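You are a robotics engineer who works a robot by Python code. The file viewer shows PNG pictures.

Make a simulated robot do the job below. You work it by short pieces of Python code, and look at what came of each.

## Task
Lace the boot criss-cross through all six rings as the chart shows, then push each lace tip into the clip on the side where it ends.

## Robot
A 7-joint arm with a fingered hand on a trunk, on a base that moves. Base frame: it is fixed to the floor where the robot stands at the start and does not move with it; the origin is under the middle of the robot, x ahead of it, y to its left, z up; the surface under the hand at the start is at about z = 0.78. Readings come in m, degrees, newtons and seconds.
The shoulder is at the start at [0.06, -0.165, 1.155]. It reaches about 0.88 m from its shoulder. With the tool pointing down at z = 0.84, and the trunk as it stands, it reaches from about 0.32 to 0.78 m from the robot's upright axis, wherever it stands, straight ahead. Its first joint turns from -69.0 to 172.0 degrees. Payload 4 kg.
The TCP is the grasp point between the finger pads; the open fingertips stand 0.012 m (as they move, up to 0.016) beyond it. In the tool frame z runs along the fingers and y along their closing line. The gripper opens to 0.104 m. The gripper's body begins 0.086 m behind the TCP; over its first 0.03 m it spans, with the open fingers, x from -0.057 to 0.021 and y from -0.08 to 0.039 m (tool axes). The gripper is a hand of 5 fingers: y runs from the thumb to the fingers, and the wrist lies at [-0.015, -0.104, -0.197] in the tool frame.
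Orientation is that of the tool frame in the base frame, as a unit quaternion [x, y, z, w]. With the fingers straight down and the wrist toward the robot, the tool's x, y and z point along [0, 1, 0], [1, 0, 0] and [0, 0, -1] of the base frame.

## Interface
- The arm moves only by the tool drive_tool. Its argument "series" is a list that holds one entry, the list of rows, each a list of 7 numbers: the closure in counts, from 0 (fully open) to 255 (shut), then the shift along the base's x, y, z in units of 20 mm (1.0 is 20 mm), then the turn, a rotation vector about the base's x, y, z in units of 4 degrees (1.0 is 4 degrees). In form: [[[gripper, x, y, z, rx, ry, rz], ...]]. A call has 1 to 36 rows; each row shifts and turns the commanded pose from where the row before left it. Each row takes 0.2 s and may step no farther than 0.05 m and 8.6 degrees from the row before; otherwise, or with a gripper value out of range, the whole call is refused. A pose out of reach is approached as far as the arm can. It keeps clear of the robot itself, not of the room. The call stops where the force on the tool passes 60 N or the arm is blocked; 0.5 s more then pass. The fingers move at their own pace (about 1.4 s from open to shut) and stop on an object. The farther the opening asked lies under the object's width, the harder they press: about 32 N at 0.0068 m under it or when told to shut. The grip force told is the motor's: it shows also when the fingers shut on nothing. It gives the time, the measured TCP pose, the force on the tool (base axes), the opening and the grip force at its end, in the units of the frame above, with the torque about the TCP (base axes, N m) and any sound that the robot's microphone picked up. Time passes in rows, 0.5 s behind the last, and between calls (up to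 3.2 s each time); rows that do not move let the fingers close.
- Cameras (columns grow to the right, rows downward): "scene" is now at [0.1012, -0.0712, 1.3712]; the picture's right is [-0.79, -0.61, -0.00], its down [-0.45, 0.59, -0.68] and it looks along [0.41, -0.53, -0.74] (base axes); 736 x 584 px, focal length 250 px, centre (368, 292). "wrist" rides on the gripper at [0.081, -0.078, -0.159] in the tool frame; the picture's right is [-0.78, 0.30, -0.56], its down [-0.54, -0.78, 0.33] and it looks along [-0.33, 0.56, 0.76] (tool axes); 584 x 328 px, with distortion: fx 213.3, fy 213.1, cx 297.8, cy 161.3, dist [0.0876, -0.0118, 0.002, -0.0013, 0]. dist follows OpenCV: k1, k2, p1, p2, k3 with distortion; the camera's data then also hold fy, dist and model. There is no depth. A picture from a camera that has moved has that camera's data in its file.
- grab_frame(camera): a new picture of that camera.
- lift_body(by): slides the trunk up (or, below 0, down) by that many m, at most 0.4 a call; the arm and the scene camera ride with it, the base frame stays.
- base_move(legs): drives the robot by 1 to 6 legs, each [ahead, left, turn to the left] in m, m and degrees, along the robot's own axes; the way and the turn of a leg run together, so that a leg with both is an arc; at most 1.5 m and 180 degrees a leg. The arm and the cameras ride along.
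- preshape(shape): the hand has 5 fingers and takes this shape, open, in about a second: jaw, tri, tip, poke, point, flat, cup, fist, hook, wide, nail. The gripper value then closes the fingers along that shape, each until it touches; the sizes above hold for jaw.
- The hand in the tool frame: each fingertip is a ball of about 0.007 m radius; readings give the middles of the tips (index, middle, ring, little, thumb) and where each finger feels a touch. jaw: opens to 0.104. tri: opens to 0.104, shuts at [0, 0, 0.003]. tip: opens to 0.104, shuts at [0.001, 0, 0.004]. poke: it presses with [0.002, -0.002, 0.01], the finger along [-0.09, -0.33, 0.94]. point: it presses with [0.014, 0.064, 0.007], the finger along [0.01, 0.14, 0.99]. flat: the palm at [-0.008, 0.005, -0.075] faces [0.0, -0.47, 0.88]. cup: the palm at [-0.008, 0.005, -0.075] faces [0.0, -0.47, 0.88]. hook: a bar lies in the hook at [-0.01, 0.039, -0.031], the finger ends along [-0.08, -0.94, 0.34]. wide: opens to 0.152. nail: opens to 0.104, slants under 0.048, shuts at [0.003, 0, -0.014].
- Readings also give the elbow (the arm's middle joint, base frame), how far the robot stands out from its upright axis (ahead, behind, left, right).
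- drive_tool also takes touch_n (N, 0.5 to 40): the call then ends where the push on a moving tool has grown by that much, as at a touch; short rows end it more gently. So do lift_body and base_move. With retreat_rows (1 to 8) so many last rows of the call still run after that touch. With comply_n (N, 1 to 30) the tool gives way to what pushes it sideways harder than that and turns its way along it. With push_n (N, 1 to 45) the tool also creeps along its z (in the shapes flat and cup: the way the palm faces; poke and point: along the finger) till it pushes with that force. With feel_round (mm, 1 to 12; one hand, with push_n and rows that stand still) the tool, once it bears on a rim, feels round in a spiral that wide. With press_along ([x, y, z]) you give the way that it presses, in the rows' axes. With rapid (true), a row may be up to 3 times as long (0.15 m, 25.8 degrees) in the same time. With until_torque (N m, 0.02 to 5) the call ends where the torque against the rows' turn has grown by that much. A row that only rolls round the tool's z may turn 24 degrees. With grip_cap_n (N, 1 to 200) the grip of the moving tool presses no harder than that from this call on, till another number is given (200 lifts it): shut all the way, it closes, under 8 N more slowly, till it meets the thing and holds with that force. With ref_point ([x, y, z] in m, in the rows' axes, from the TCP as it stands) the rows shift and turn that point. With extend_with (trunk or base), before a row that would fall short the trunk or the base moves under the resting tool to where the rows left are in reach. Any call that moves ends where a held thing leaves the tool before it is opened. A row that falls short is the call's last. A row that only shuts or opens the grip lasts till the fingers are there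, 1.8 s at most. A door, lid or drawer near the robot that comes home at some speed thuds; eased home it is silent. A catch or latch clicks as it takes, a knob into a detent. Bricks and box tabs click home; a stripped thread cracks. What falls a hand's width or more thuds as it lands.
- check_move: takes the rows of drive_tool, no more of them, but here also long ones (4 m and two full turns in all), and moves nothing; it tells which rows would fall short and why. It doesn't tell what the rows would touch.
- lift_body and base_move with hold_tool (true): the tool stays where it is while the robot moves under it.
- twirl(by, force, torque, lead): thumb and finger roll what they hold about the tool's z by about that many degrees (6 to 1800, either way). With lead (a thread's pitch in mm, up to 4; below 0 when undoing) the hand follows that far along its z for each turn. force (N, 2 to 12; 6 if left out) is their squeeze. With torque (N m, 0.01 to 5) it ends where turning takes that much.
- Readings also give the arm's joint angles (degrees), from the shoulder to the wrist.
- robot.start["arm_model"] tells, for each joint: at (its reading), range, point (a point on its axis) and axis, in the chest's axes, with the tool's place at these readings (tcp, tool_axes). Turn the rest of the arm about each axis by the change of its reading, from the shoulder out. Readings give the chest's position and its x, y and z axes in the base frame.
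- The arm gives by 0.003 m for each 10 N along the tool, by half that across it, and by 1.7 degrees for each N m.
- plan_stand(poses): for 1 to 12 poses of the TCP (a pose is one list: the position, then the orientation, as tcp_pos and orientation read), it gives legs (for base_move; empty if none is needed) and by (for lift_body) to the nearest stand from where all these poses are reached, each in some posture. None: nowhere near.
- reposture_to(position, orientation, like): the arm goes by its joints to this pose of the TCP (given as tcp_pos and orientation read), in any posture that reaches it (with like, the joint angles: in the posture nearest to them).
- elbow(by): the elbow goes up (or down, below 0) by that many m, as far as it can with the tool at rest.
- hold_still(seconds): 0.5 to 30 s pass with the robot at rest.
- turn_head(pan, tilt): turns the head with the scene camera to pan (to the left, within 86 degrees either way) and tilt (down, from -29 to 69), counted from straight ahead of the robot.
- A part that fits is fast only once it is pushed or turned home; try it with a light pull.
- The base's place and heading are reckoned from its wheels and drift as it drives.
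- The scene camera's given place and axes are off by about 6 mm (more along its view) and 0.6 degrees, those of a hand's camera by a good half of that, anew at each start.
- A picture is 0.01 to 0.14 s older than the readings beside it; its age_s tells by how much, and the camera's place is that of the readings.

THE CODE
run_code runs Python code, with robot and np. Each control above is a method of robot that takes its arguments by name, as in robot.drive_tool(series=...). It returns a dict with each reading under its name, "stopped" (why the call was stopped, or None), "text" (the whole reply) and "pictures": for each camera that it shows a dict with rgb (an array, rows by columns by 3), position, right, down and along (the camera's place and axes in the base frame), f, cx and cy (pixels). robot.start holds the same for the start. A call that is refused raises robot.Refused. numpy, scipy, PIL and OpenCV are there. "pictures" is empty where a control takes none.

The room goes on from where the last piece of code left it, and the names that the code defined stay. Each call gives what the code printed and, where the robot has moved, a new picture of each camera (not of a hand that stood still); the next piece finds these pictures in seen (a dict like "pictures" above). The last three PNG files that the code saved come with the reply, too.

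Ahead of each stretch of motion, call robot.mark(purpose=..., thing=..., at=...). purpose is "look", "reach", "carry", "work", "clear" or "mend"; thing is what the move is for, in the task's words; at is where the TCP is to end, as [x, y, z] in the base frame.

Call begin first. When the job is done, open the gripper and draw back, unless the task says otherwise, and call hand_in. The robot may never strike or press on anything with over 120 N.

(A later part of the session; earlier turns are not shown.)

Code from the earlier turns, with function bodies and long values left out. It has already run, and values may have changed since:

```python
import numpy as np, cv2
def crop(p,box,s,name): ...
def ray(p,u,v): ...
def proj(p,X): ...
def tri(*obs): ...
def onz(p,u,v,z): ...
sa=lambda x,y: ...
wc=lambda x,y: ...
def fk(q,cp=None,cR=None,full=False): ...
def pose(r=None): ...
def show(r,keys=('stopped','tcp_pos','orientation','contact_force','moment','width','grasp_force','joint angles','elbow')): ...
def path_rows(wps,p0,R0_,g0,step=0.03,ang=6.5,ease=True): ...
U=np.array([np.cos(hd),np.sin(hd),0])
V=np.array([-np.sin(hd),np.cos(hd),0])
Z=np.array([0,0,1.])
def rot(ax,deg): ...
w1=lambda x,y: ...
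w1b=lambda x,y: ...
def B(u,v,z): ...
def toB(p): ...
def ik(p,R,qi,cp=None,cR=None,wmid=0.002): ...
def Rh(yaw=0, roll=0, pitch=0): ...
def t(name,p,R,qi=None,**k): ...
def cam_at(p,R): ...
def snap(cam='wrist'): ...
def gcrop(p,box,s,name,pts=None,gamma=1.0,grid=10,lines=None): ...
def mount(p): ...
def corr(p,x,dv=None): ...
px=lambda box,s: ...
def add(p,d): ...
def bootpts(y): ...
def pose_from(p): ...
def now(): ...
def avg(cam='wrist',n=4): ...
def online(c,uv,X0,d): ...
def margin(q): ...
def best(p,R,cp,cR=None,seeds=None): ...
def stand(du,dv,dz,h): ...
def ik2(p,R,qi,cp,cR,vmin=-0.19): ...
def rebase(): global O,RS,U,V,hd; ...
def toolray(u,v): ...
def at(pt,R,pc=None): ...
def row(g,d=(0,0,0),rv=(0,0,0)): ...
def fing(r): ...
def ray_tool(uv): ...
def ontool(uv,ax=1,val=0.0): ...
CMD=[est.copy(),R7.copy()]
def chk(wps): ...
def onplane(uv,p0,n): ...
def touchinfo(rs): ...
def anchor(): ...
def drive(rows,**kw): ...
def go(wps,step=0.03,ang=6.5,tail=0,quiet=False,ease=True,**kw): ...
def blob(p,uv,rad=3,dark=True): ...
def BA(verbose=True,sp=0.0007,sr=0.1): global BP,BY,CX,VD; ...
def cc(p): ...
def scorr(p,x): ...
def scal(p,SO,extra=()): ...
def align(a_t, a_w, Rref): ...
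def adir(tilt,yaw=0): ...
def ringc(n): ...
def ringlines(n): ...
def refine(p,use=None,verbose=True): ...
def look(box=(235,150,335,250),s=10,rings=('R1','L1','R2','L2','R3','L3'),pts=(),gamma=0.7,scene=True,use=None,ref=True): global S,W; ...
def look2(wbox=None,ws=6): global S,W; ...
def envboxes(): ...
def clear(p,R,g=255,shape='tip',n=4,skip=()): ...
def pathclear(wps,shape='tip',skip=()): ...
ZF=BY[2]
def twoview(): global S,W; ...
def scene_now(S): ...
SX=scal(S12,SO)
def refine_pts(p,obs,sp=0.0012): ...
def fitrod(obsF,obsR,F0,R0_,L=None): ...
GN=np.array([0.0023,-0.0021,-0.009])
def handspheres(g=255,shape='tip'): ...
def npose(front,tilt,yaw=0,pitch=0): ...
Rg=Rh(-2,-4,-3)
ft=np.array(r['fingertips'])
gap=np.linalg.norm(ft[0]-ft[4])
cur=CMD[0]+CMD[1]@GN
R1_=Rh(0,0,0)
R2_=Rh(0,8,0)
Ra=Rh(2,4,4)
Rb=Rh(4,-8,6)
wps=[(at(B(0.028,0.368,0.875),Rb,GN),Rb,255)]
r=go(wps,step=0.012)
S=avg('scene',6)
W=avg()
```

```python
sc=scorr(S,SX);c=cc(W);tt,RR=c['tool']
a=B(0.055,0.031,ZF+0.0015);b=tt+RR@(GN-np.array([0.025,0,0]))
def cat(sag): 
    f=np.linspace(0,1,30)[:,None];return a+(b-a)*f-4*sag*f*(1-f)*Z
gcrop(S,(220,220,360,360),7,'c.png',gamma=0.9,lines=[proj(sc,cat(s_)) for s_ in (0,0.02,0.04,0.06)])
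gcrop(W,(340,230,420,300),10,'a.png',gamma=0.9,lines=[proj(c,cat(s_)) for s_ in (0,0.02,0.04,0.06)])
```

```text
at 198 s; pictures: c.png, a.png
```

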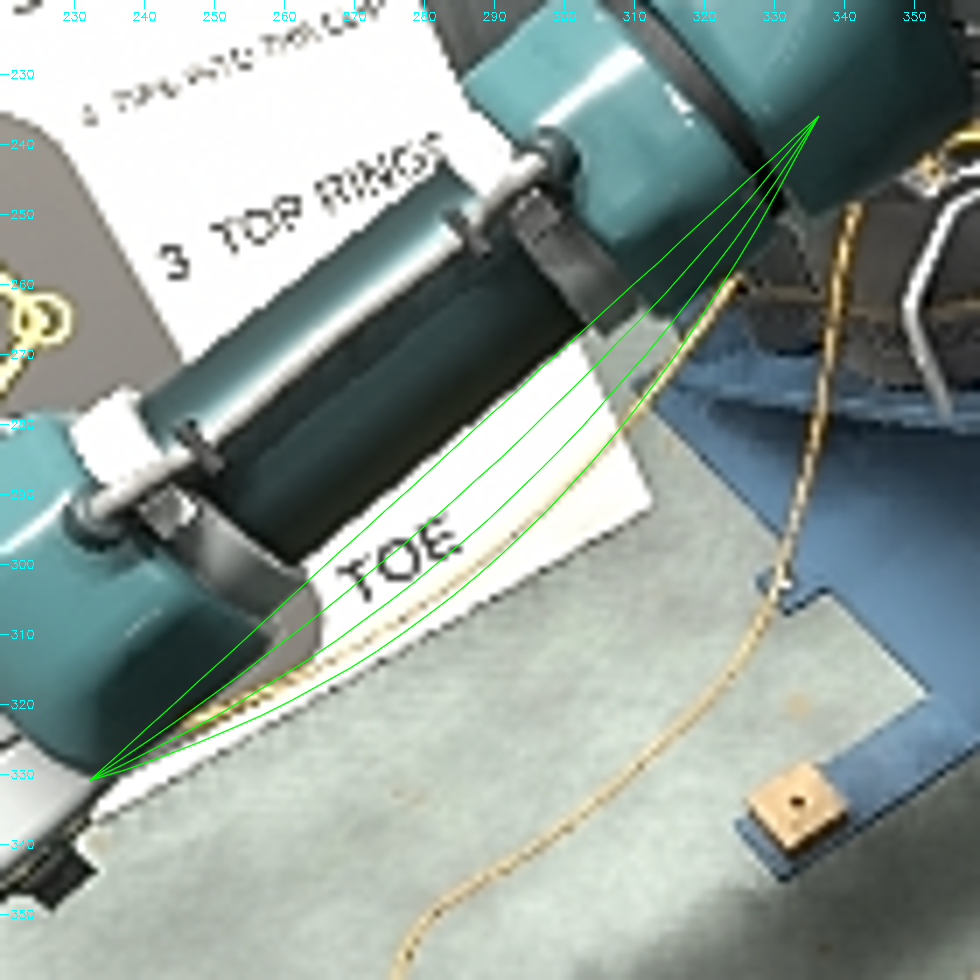

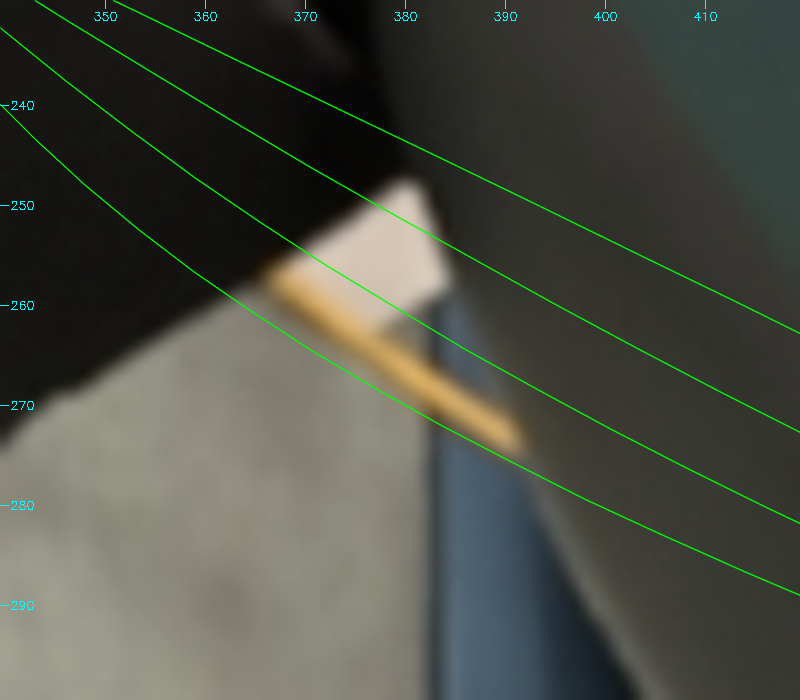

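```python
print(toB(onz(c,201.5,322.8,0.7835)),toB(onz(c,237,324.3,0.7835)))
Rb=Rh(3,0,0)
pe=at(B(0.022,0.318,0.7845),Rb,GN)
wps=[(at(B(0.023,0.332,0.82),Rb,GN),Rb,255),(pe+0.008*Z,Rb,255)]
print(pathclear(wps,'nail',skip=('table',)))
robot.mark(purpose='carry',thing='left lace tip, lay on the table',at=list(map(float,pe)))
r=go(wps,step=0.018)
r=go([(pe-0.004*Z,Rb,255)],step=0.004,touch_n=2)
W=avg();c=cc(W);tt,RR=c['tool'];print(toB(tt+RR@GN))
gcrop(W,(150,150,400,328),4,'a.png',gamma=0.8,grid=10)
```

```text
[-0.0605  0.3566  0.7835] [-0.0523  0.3241  0.7835]
[(26.8, 'idxPIP', 'card', 6, 7), (31.7, 'idxPIP', 'card', 5, 7), (37.0, 'idxPIP', 'card', 4, 7)]
{'stopped': None, 'tcp_pos': [0.5249, -0.1639, 0.7847], 'orientation': [0.763, 0.646, 0.001, -0.002], 'contact_force': [0.9, -0.3, -0.3], 'moment': [0.02, -0.01, 0.02], 'width': 0.0003, 'grasp_force': 3.4, 'joint angles': [84.8, 50.8, -115.4, 113.6, 32.5, -62.1, 95.9], 'elbow': [0.2876, -0.4173, 1.1251]}
{'touch': [[0.0011, 0.0004, -0.0083], None, None, None, [0.0002, -0.0032, -0.0089]], "joints allow a turn about the tool's z of": [110.0, -50.0]}
reading-cmd mm [0.5 0.  1.2] at [0.0242 0.3158 0.7835]
{'stopped': "stopped in row 5: the force on the tool changed by as much as was asked; the commanded pose now lies on the row's line, as far along as the tool got", 'tcp_pos': [0.5239, -0.1647, 0.7734], 'orientation': [0.763, 0.646, 0.001, -0.002], 'contact_force': [0.1, -0.5, -0.4], 'moment': [-0.04, 0.01, 0.0], 'width': 0.0003, 'grasp_force': 3.2, 'joint angles': [83.2, 50.3, -115.3, 112.5, 31.2, -61.5, 96.4], 'elbow': [0.2894, -0.417, 1.1185]}
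{'touch': [[0.0015, 0.0003, -0.0089], None, None, None, [0.0021, -0.0029, -0.009]], "joints allow a turn about the tool's z of": [110.0, -50.0], 'stopped in row 5': "the force on the tool changed by as much as was asked; the commanded pose now lies on the row's line, as far along as the tool got"}
reading-cmd mm [-0.3 -0.1  0.2] at [0.0241 0.3151 0.7732]
[0.0221 0.3175 0.782 ]
at 202 s; pictures: scene, wrist, a.png
```

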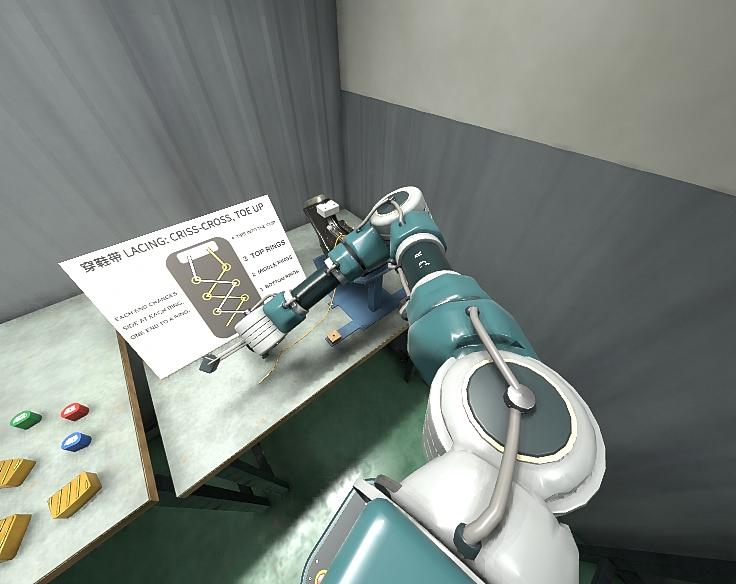

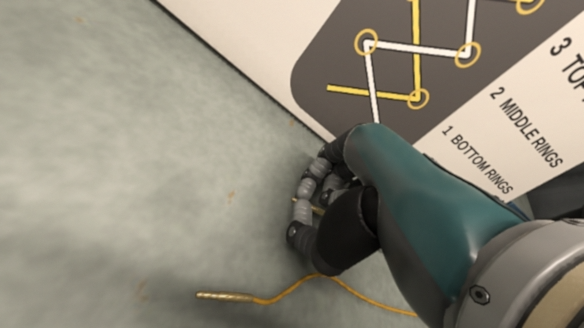

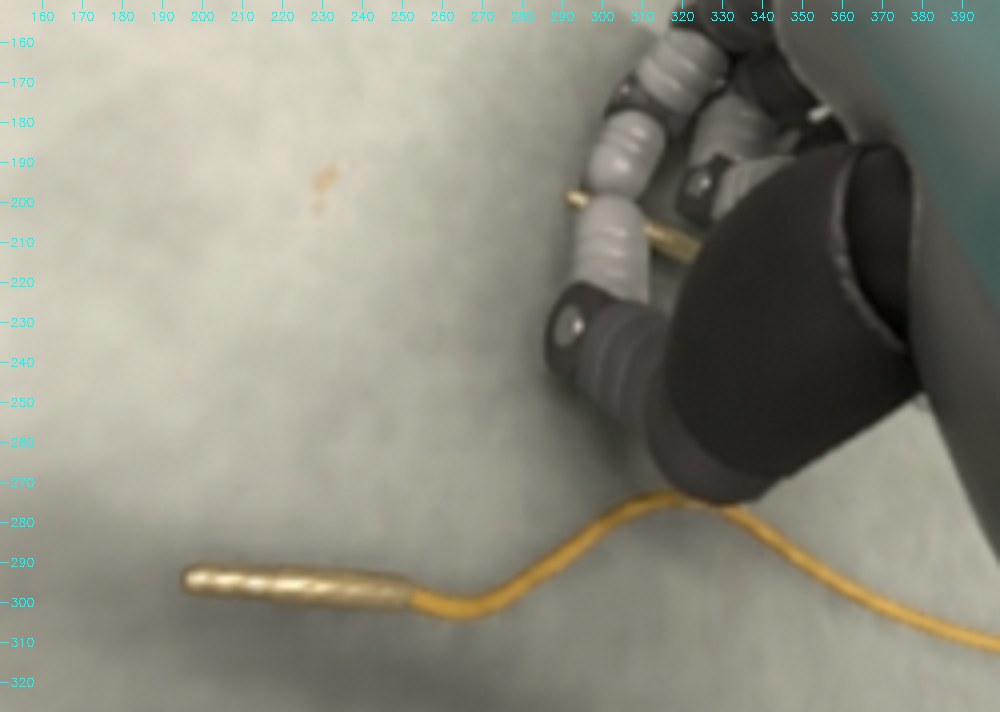

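```python
zt=0.7828
front=onz(c,195.5,294.2,zt);rear=onz(c,252.5,298.3,zt);L=np.linalg.norm(front-rear);ax=(front-rear)/L
yw=np.degrees(np.arctan2(-ax@U,ax@V));print(toB(front),toB(rear),L,yw)
gp=rear+0.003*ax
Rn=Rh(yw,0,0)
GO=np.array([0.0025,-0.0005,-0.009])
robot.mark(purpose='reach',thing='right lace tip on the table',at=list(map(float,at(gp,Rn,GO))))
drive([[234,0,0,0,0,0,0]])
wps=[(CMD[0]+0.018*Z,CMD[1],230),(at(gp+0.024*Z+0.02*U,Rn,GO),Rn,227),(at(gp+0.013*Z,Rn,GO),Rn,227)]
r=go(wps,step=0.018)
W=avg();c=cc(W);tt,RR=c['tool'];ft=np.array(r['fingertips'])
gcrop(W,(245,160,335,250),11,'a.png',gamma=0.8,grid=5,pts=proj(c,np.array([rear,front,gp])))
print('mid',toB(tt+RR@((ft[0]+ft[4])/2)),'gp',toB(gp),r['width'])
```

```text
[-0.0594  0.3564  0.7828] [-0.0506  0.3237  0.7828] 0.033809954396799576 15.16254696397006
{'stopped': None, 'tcp_pos': [0.4518, -0.1404, 0.7861], 'orientation': [0.693, 0.721, 0.003, 0.002], 'contact_force': [-0.4, 0.2, -0.2], 'moment': [-0.01, -0.02, 0.02], 'width': 0.0113, 'grasp_force': 0.1, 'joint angles': [83.0, 55.5, -117.6, 126.6, 24.0, -62.6, 93.4], 'elbow': [0.264, -0.4357, 1.1222]}
{"joints allow a turn about the tool's z of": [100.0, -50.0]}
reading-cmd mm [-1.8 -1.1 -0.7] at [-0.0502  0.3243  0.7868]
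mid [-0.0525  0.3282  0.8014] gp [-0.0514  0.3266  0.7828] 0.0113
at 205 s; pictures: scene, wrist, a.png
```

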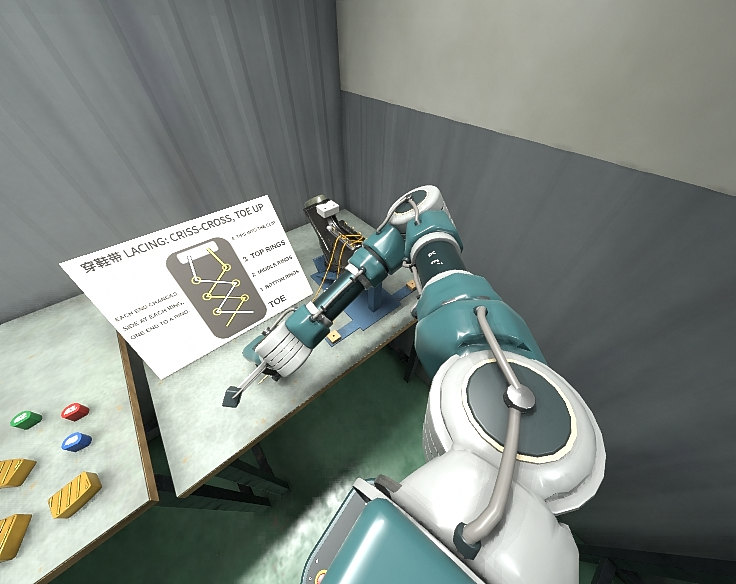

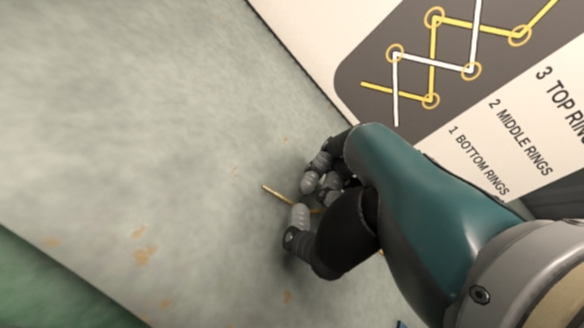

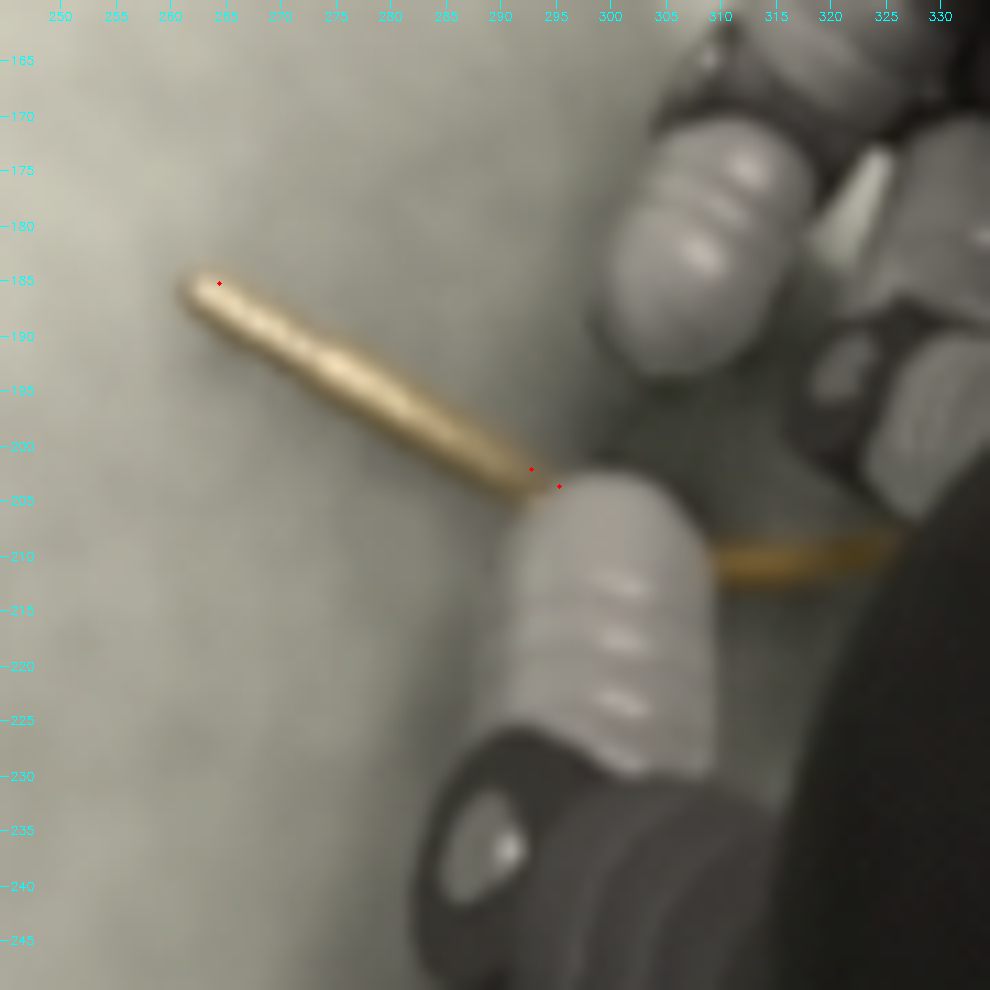

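```python
zt=0.7818
front=onz(c,261.6,185.0,zt);m=onz(c,290,202.6,zt);ax=(front-m)/np.linalg.norm(front-m)
print(toB(front),np.degrees(np.arctan2(-ax@U,ax@V)))
gp=front-0.0308*ax
d=gp-(tt+RR@GO);print('shift uvz',(d@np.array([U,V,Z]).T*1000).round(1))
r=go([(CMD[0]+d*np.array([1,1,0.5]),CMD[1],227),(CMD[0]+d-0.003*Z,CMD[1],227)],step=0.004,touch_n=2.5)
W=avg();c=cc(W);tt,RR=c['tool']
print('GO',toB(tt+RR@GO),'gp',toB(gp))
gcrop(W,(245,160,335,250),11,'a.png',gamma=0.8,grid=5,pts=proj(c,np.array([front,gp])))
```

```text
[-0.0606  0.3582  0.7818] 13.951569800779762
shift uvz [  0.    1.  -14.1]
{'stopped': "stopped in row 6: the force on the tool changed by as much as was asked; the commanded pose now lies on the row's line, as far along as the tool got", 'tcp_pos': [0.4539, -0.1391, 0.7724], 'orientation': [0.693, 0.721, 0.003, 0.002], 'contact_force': [0.0, 0.1, 1.6], 'moment': [0.02, -0.06, -0.03], 'width': 0.0115, 'grasp_force': 0.2, 'joint angles': [80.8, 54.7, -117.5, 124.9, 22.0, -61.8, 94.2], 'elbow': [0.2664, -0.4359, 1.1095]}
{'touch': [[0.0066, 0.0166, -0.007], None, None, None, None], "joints allow a turn about the tool's z of": [100.0, -50.0], 'stopped in row 6': "the force on the tool changed by as much as was asked; the commanded pose now lies on the row's line, as far along as the tool got"}
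reading-cmd mm [-0.  -0.9 -0.3] at [-0.0502  0.3255  0.7727]
GO [-0.0515  0.3287  0.782 ] gp [-0.0531  0.3283  0.7818]
at 207 s; pictures: scene, wrist, a.png
```

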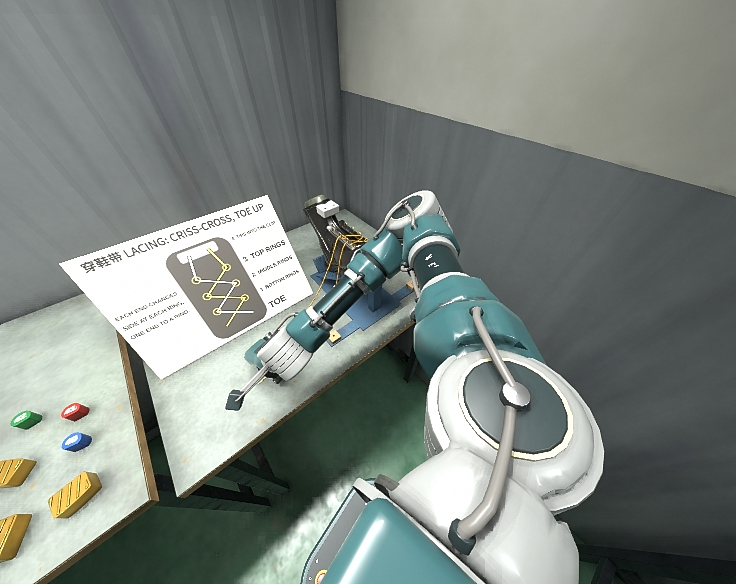

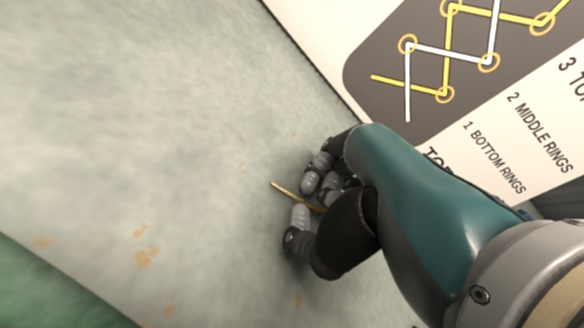

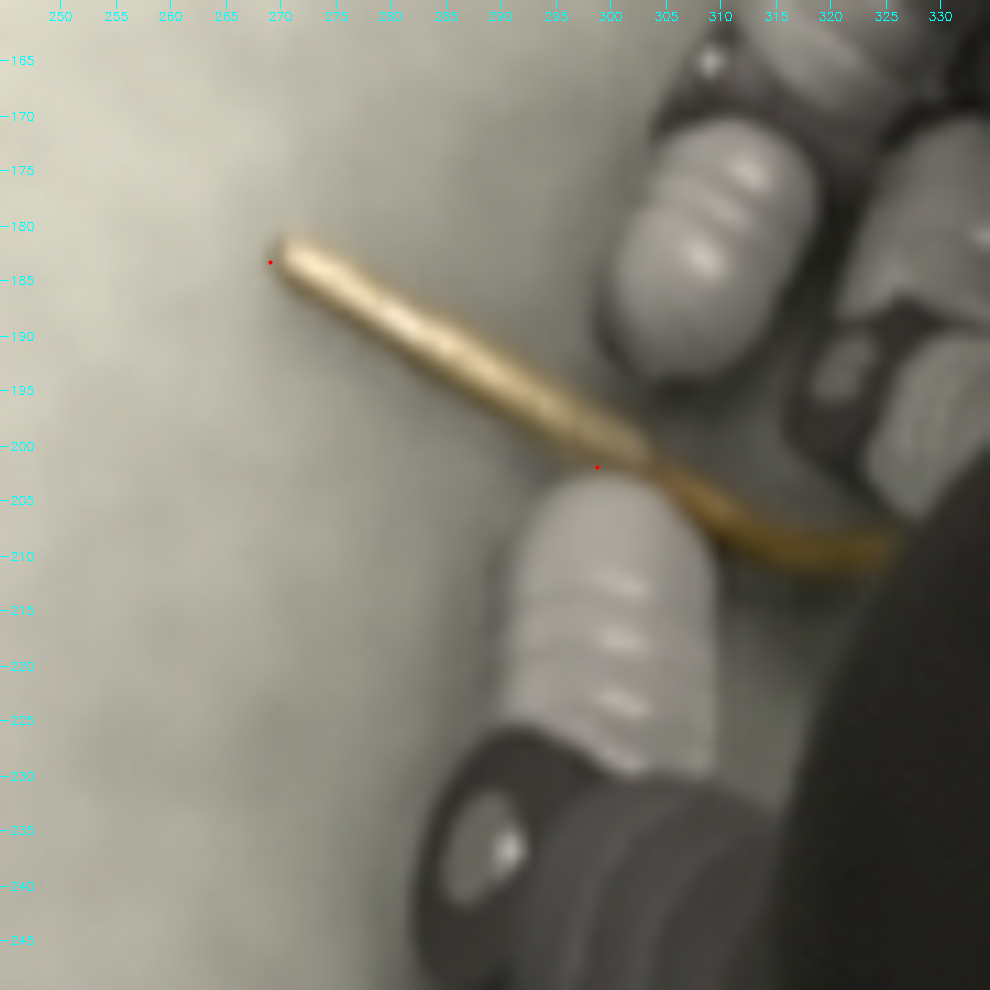

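```python
r=drive([[255,0,0,0,0,0,0]]*3,push_n=3,grip_cap_n=5)
print(r['tcp_pos'],r['contact_force'],r.get('touch'),r['fingertips'][0],r['fingertips'][4],r['width'],r['grasp_force'])
robot.mark(purpose='carry',thing='right lace tip, to middle right ring',at=list(map(float,B(0.058,-0.062,0.98))))
p0=CMD[0].copy();R0n=CMD[1].copy()
r=go([(p0+0.015*Z,R0n,255),(p0+0.04*Z-0.01*V+0.003*U,Rh(13,0,0),255)],step=0.008)
print(r.get('touch'),r['fingertips'][0],r['fingertips'][4])
W=avg();c=cc(W);tt,RR=c['tool']
gcrop(W,(255,165,335,235),12,'a.png',gamma=0.8,grid=5)
```

```text
[0.4527, -0.1385, 0.7721] [-0.3, 0.0, 2.5] [[0.0036, 0.0039, -0.0074], None, None, None, [0.0002, -0.0033, -0.0085]] [0.004, 0.0059, -0.0134] [0.0029, -0.0086, -0.0152] 0.0012 5.1
{'stopped': None, 'tcp_pos': [0.4523, -0.149, 0.813], 'orientation': [0.703, 0.711, -0.001, -0.001], 'contact_force': [0.1, 0.9, -0.1], 'moment': [-0.04, 0.0, -0.03], 'width': 0.0005, 'grasp_force': 4.9, 'joint angles': [85.4, 58.3, -115.2, 129.0, 29.0, -64.6, 90.6], 'elbow': [0.2521, -0.4448, 1.1322]}
{'touch': [[-0.0001, 0.0013, -0.0087], None, None, None, [0.0005, -0.0041, -0.0092]], "joints allow a turn about the tool's z of": [100.0, -50.0]}
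reading-cmd mm [-1.4  0.2  0.2] at [-0.048   0.3147  0.8128]
[[-0.0001, 0.0013, -0.0087], None, None, None, [0.0005, -0.0041, -0.0092]] [0.004, 0.0059, -0.0134] [0.0029, -0.0086, -0.0152]
at 210 s; pictures: scene, wrist, a.png
```

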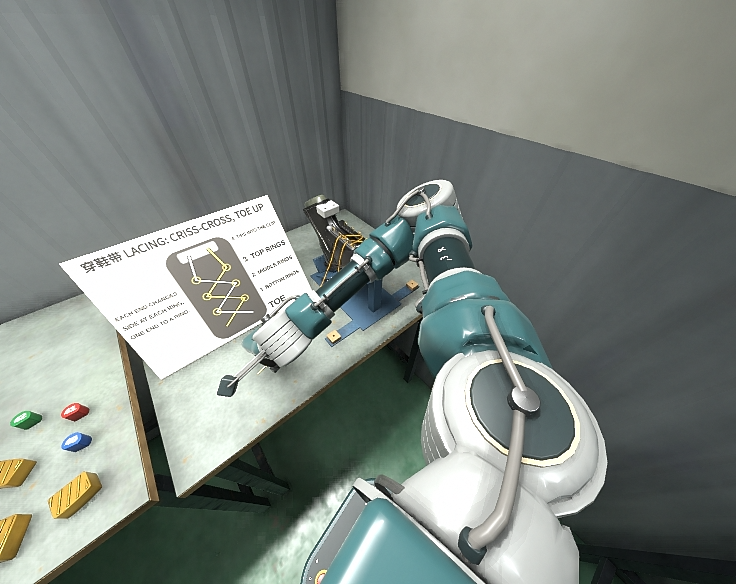

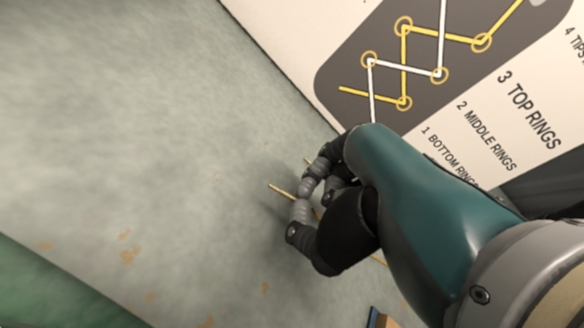

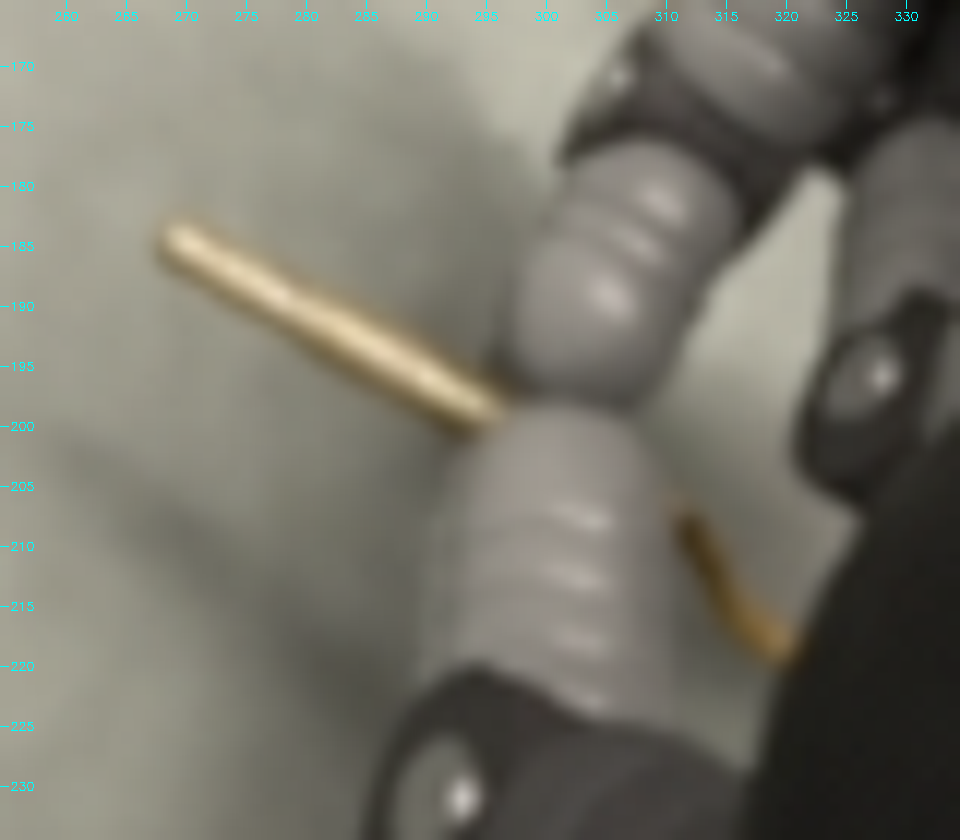

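```python
GN=np.array([0.0023,-0.0014,-0.009]);FN=ontool((267.6,183.9),2,-0.009);print(FN)
Ra=Rh(8,0,4);Rb=Rh(2,0,4);Rc=Rh(-5,-2,2)
wps=[(at(B(-0.005,0.21,0.92),Ra,GN),Ra,255),(at(B(0.034,0.11,1.015),Rb,GN),Rb,255),(at(B(0.042,0.04,1.035),Rb,GN),Rb,255),(at(B(0.043,-0.035,1.025),Rc,GN),Rc,255)]
print(pathclear(wps,'nail'))
r=go(wps,step=0.026)
print(r.get('touch'))
c=look(box=(195,140,335,280),s=7)
```

```text
[ 0.0342 -0.0028 -0.009 ]
[(32.8, 'thumb', 'R1', 28, 30), (32.9, 'thumb', 'R1', 29, 30), (37.1, 'thumb', 'R1', 27, 30)]
{'stopped': None, 'tcp_pos': [0.4653, -0.5144, 1.0149], 'orientation': [0.806, 0.591, -0.006, 0.024], 'contact_force': [-0.1, 0.0, -0.8], 'moment': [0.0, 0.0, 0.05], 'width': 0.0, 'grasp_force': 5.0, 'joint angles': [105.1, 96.6, -93.6, 104.2, 72.3, -67.2, 26.5], 'elbow': [0.0387, -0.5053, 1.1459]}
{'touch': [[0.0007, 0.0007, -0.0076], None, None, None, [0.0024, -0.0032, -0.0081]], "joints allow a turn about the tool's z of": [160.0, -150.0]}
reading-cmd mm [-1.5 -1.1 -1.2] at [ 0.0445 -0.0378  1.0161]
[[0.0007, 0.0007, -0.0076], None, None, None, [0.0024, -0.0032, -0.0081]]
view shift uvz mm [-0.  -0.5 -1.3] holes 2
cam-cmd (u,v,z) mm [-2.3  0.1 -2.7] pinch [ 0.0425 -0.0374  1.0103]
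at 215 s; pictures: scene, wrist, a.png, c.png
```

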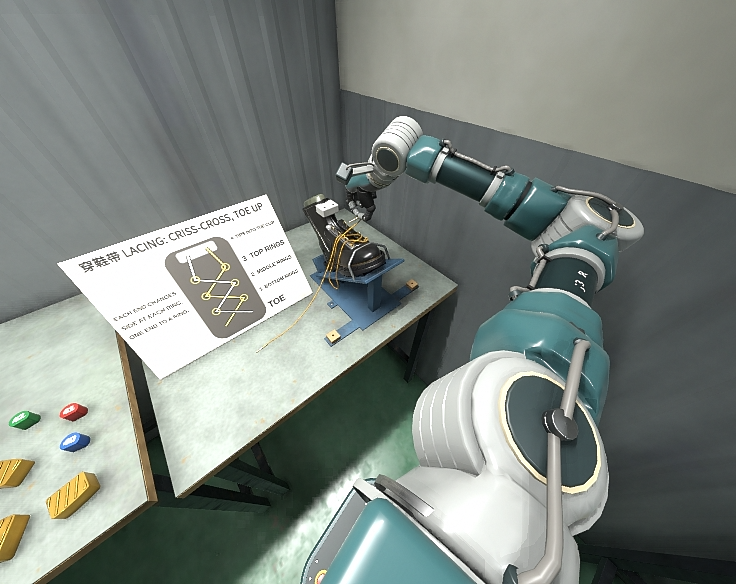

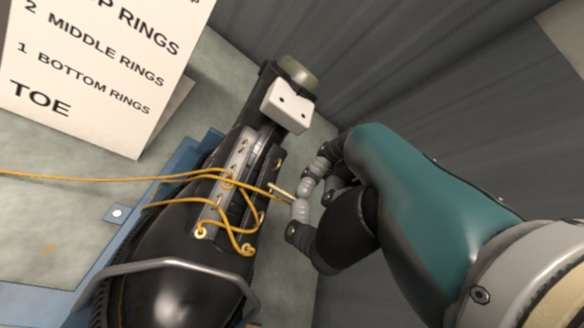

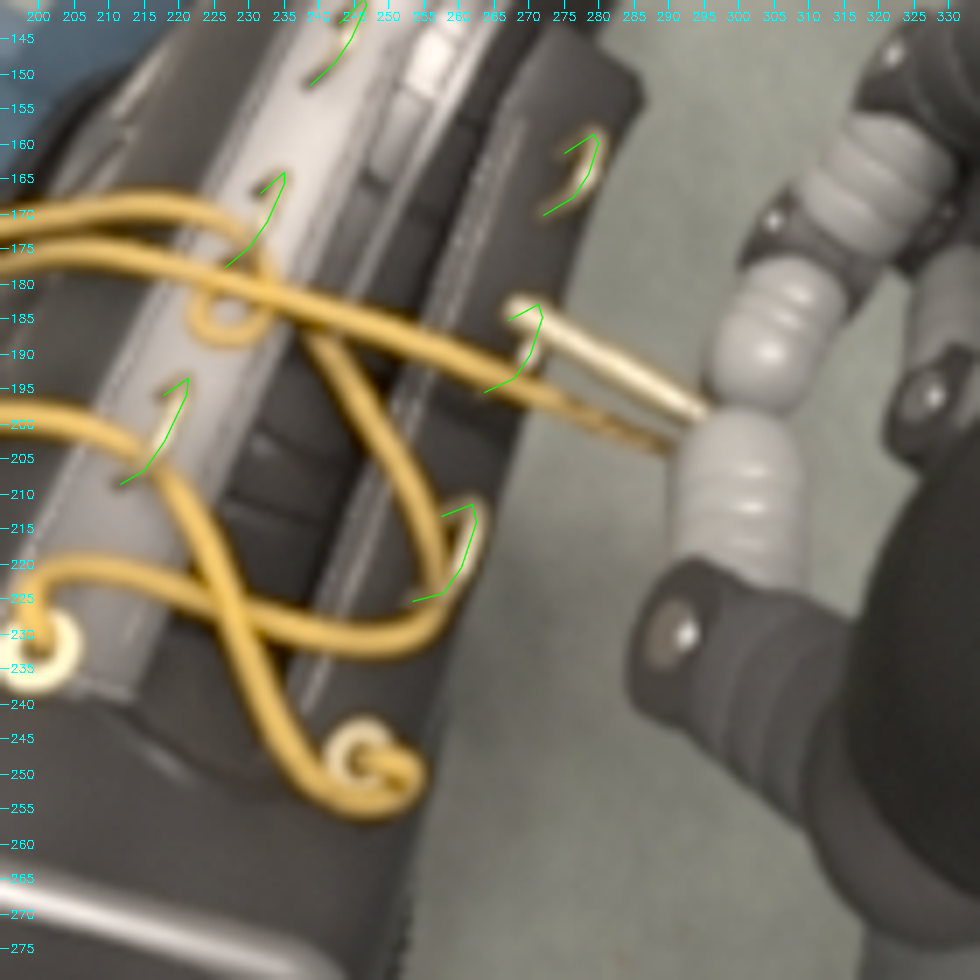

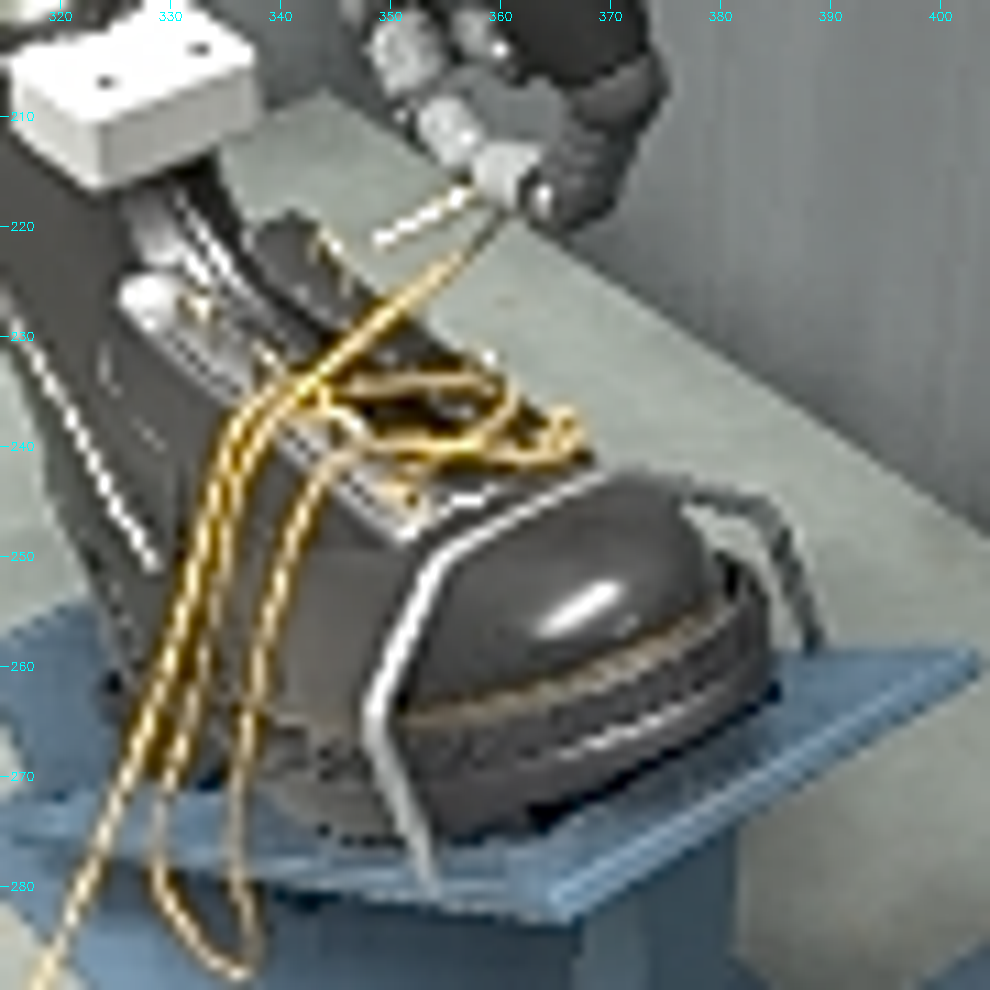

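```python
sc=scene_now(S);tt,RR=c['tool']
X,res=tri((c,267.4,183.6),(sc,348.3,221.4));print(toB(X)-[0,0,ZF],res,RR.T@(X-tt))
gcrop(W,(205,160,255,205),20,'a.png',gamma=1.3,grid=5)
gcrop(W,(255,165,335,235),12,'b.png',gamma=0.9,grid=5)
ur,vr,_=toB(ringc('R2'));print(ur,vr)
def rpose(n,s,zr,tilt,yaw,pitch,du=0):
    a=adir(tilt,yaw);return npose(ringc(n)+zr*Z+du*U+s*a,tilt,yaw,pitch)
for yaw,pi in ((0,0),(-8,-4),(-12,-6),(-15,-8)):
  for s in (-0.004,0.0215):
    p,R=rpose('R2',s,0.0055,7,yaw,pi);print(yaw,pi,s,toB(p+R@FN)-[0,0,ZF],toB(p+R@GN)-[0,0,ZF],[(float(a),b,c_) for a,b,c_ in clear(p,R,255,'nail',4)])
```

```text
scene shift [-0.0646 -0.2888]
[ 0.0441 -0.004   0.0377] [0.0002, 0.0002] [ 0.0335 -0.0007 -0.0052]
0.05555192742310439 -0.019794696548770696
0 0 -0.004 [ 0.0556 -0.0238  0.006 ] [ 0.0556 -0.0555  0.0099] [(21.0, 'thumb', 'flapR'), (22.1, 'idx', 'flapR'), (22.8, 'idx2', 'flapR'), (23.0, 'th2', 'flapR')]
0 0 0.0215 [0.0556 0.0015 0.0029] [ 0.0556 -0.0302  0.0068] [(0.3, 'thumb', 'R2'), (1.4, 'th3', 'R1'), (1.6, 'idxDIP', 'R3'), (1.9, 'idx', 'R2')]
-8 -4 -0.004 [ 0.055  -0.0237  0.006 ] [ 0.0506 -0.0551  0.0099] [(20.1, 'thumb', 'flapR'), (20.5, 'thIP', 'R1'), (21.8, 'th2', 'flapR'), (22.0, 'th3', 'R1')]
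-8 -4 0.0215 [0.0585 0.0013 0.0029] [ 0.0541 -0.0301  0.0068] [(-0.7, 'thumb', 'R2'), (1.1, 'th3', 'R1'), (1.9, 'th2', 'R1'), (2.9, 'idx', 'R2')]
-12 -6 -0.004 [ 0.0547 -0.0237  0.006 ] [ 0.0481 -0.0547  0.0099] [(19.2, 'thIP', 'R1'), (19.5, 'thumb', 'flapR'), (20.6, 'th3', 'R1'), (21.1, 'th2', 'flapR')]
-12 -6 0.0215 [0.06   0.0011 0.0029] [ 0.0534 -0.0299  0.0068] [(-1.2, 'thumb', 'R2'), (1.5, 'th3', 'R1'), (1.7, 'th2', 'R1'), (3.3, 'idx', 'R2')]
-15 -8 -0.004 [ 0.0545 -0.0236  0.006 ] [ 0.0463 -0.0543  0.0099] [(18.4, 'thIP', 'R1'), (19.1, 'thumb', 'flapR'), (19.6, 'th3', 'R1'), (20.8, 'th2', 'flapR')]
-15 -8 0.0215 [0.0611 0.0008 0.0029] [ 0.0529 -0.0298  0.0068] [(-1.6, 'thumb', 'R2'), (1.8, 'th2', 'R1'), (2.2, 'th3', 'R1'), (3.6, 'idx', 'R2')]
at 215 s; pictures: a.png, b.png
```

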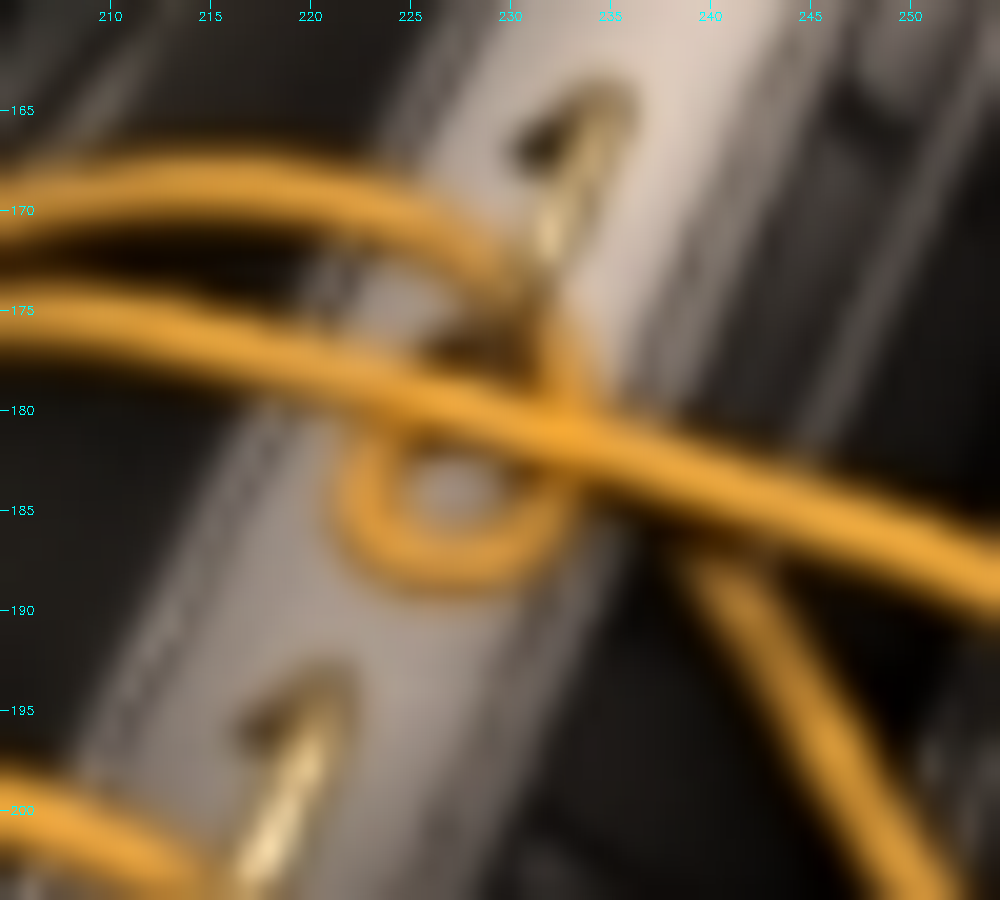

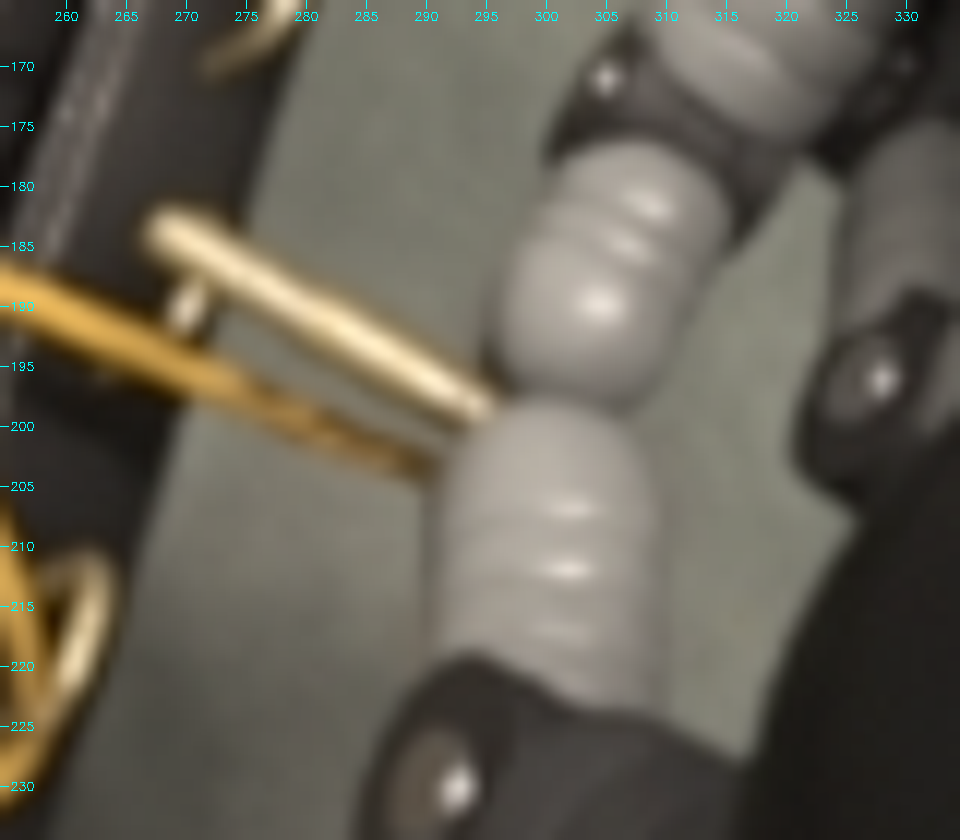

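```python
FN=ontool((266.9,183.5),2,-0.008);print(FN)
off=-0.001*U-0.0025*Z
p3,R3=rpose('R2',-0.007,0.0058,7,-8,-3)
Ra=Rh(-7,-4,0)
wps=[(at(B(0.039,-0.056,ZF+0.032),Ra,GN)-off,Ra,255),(at(B(0.040,-0.062,ZF+0.016),R3,GN)-off,R3,255),(p3-off,R3,255)]
print(pathclear(wps,'nail'))
robot.mark(purpose='carry',thing='right lace tip, to middle right ring',at=list(map(float,p3)))
r=go(wps,step=0.009)
print(r.get('touch'))
c=look(box=(215,150,325,260),s=9)
tt,RR=c['tool'];print('front',toB(tt+RR@FN)-[0,0,ZF],'grip',toB(tt+RR@GN)-[0,0,ZF])
```

```text
[ 0.0346 -0.0024 -0.008 ]
[(24.9, 'thumb', 'flapR', 3, 4), (31.5, 'thumb', 'flapR', 2, 4), (32.8, 'thumb', 'R1', 0, 4)]
{'stopped': None, 'tcp_pos': [0.4695, -0.5386, 0.9824], 'orientation': [0.829, 0.556, -0.054, 0.004], 'contact_force': [-0.5, -0.5, 0.1], 'moment': [-0.04, -0.02, 0.02], 'width': 0.0, 'grasp_force': 5.0, 'joint angles': [101.6, 92.7, -94.9, 98.4, 69.5, -68.9, 28.8], 'elbow': [0.062, -0.5065, 1.153]}
{'touch': [[0.0012, 0.0007, -0.008], None, None, None, [0.0024, -0.0029, -0.0078]], "joints allow a turn about the tool's z of": [150.0, -120.0]}
reading-cmd mm [ 1.1 -0.4 -1.6] at [ 0.0515 -0.0617  0.984 ]
[[0.0012, 0.0007, -0.008], None, None, None, [0.0024, -0.0029, -0.0078]]
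view shift uvz mm [-1.   1.4 -1.5] holes 0
cam-cmd (u,v,z) mm [ 0.1  1.2 -1.3] pinch [ 0.0516 -0.0604  0.9795]
front [ 0.0554 -0.0255  0.0077] grip [ 0.0512 -0.0572  0.0118]
at 217 s; pictures: scene, wrist, a.png, c.png
```

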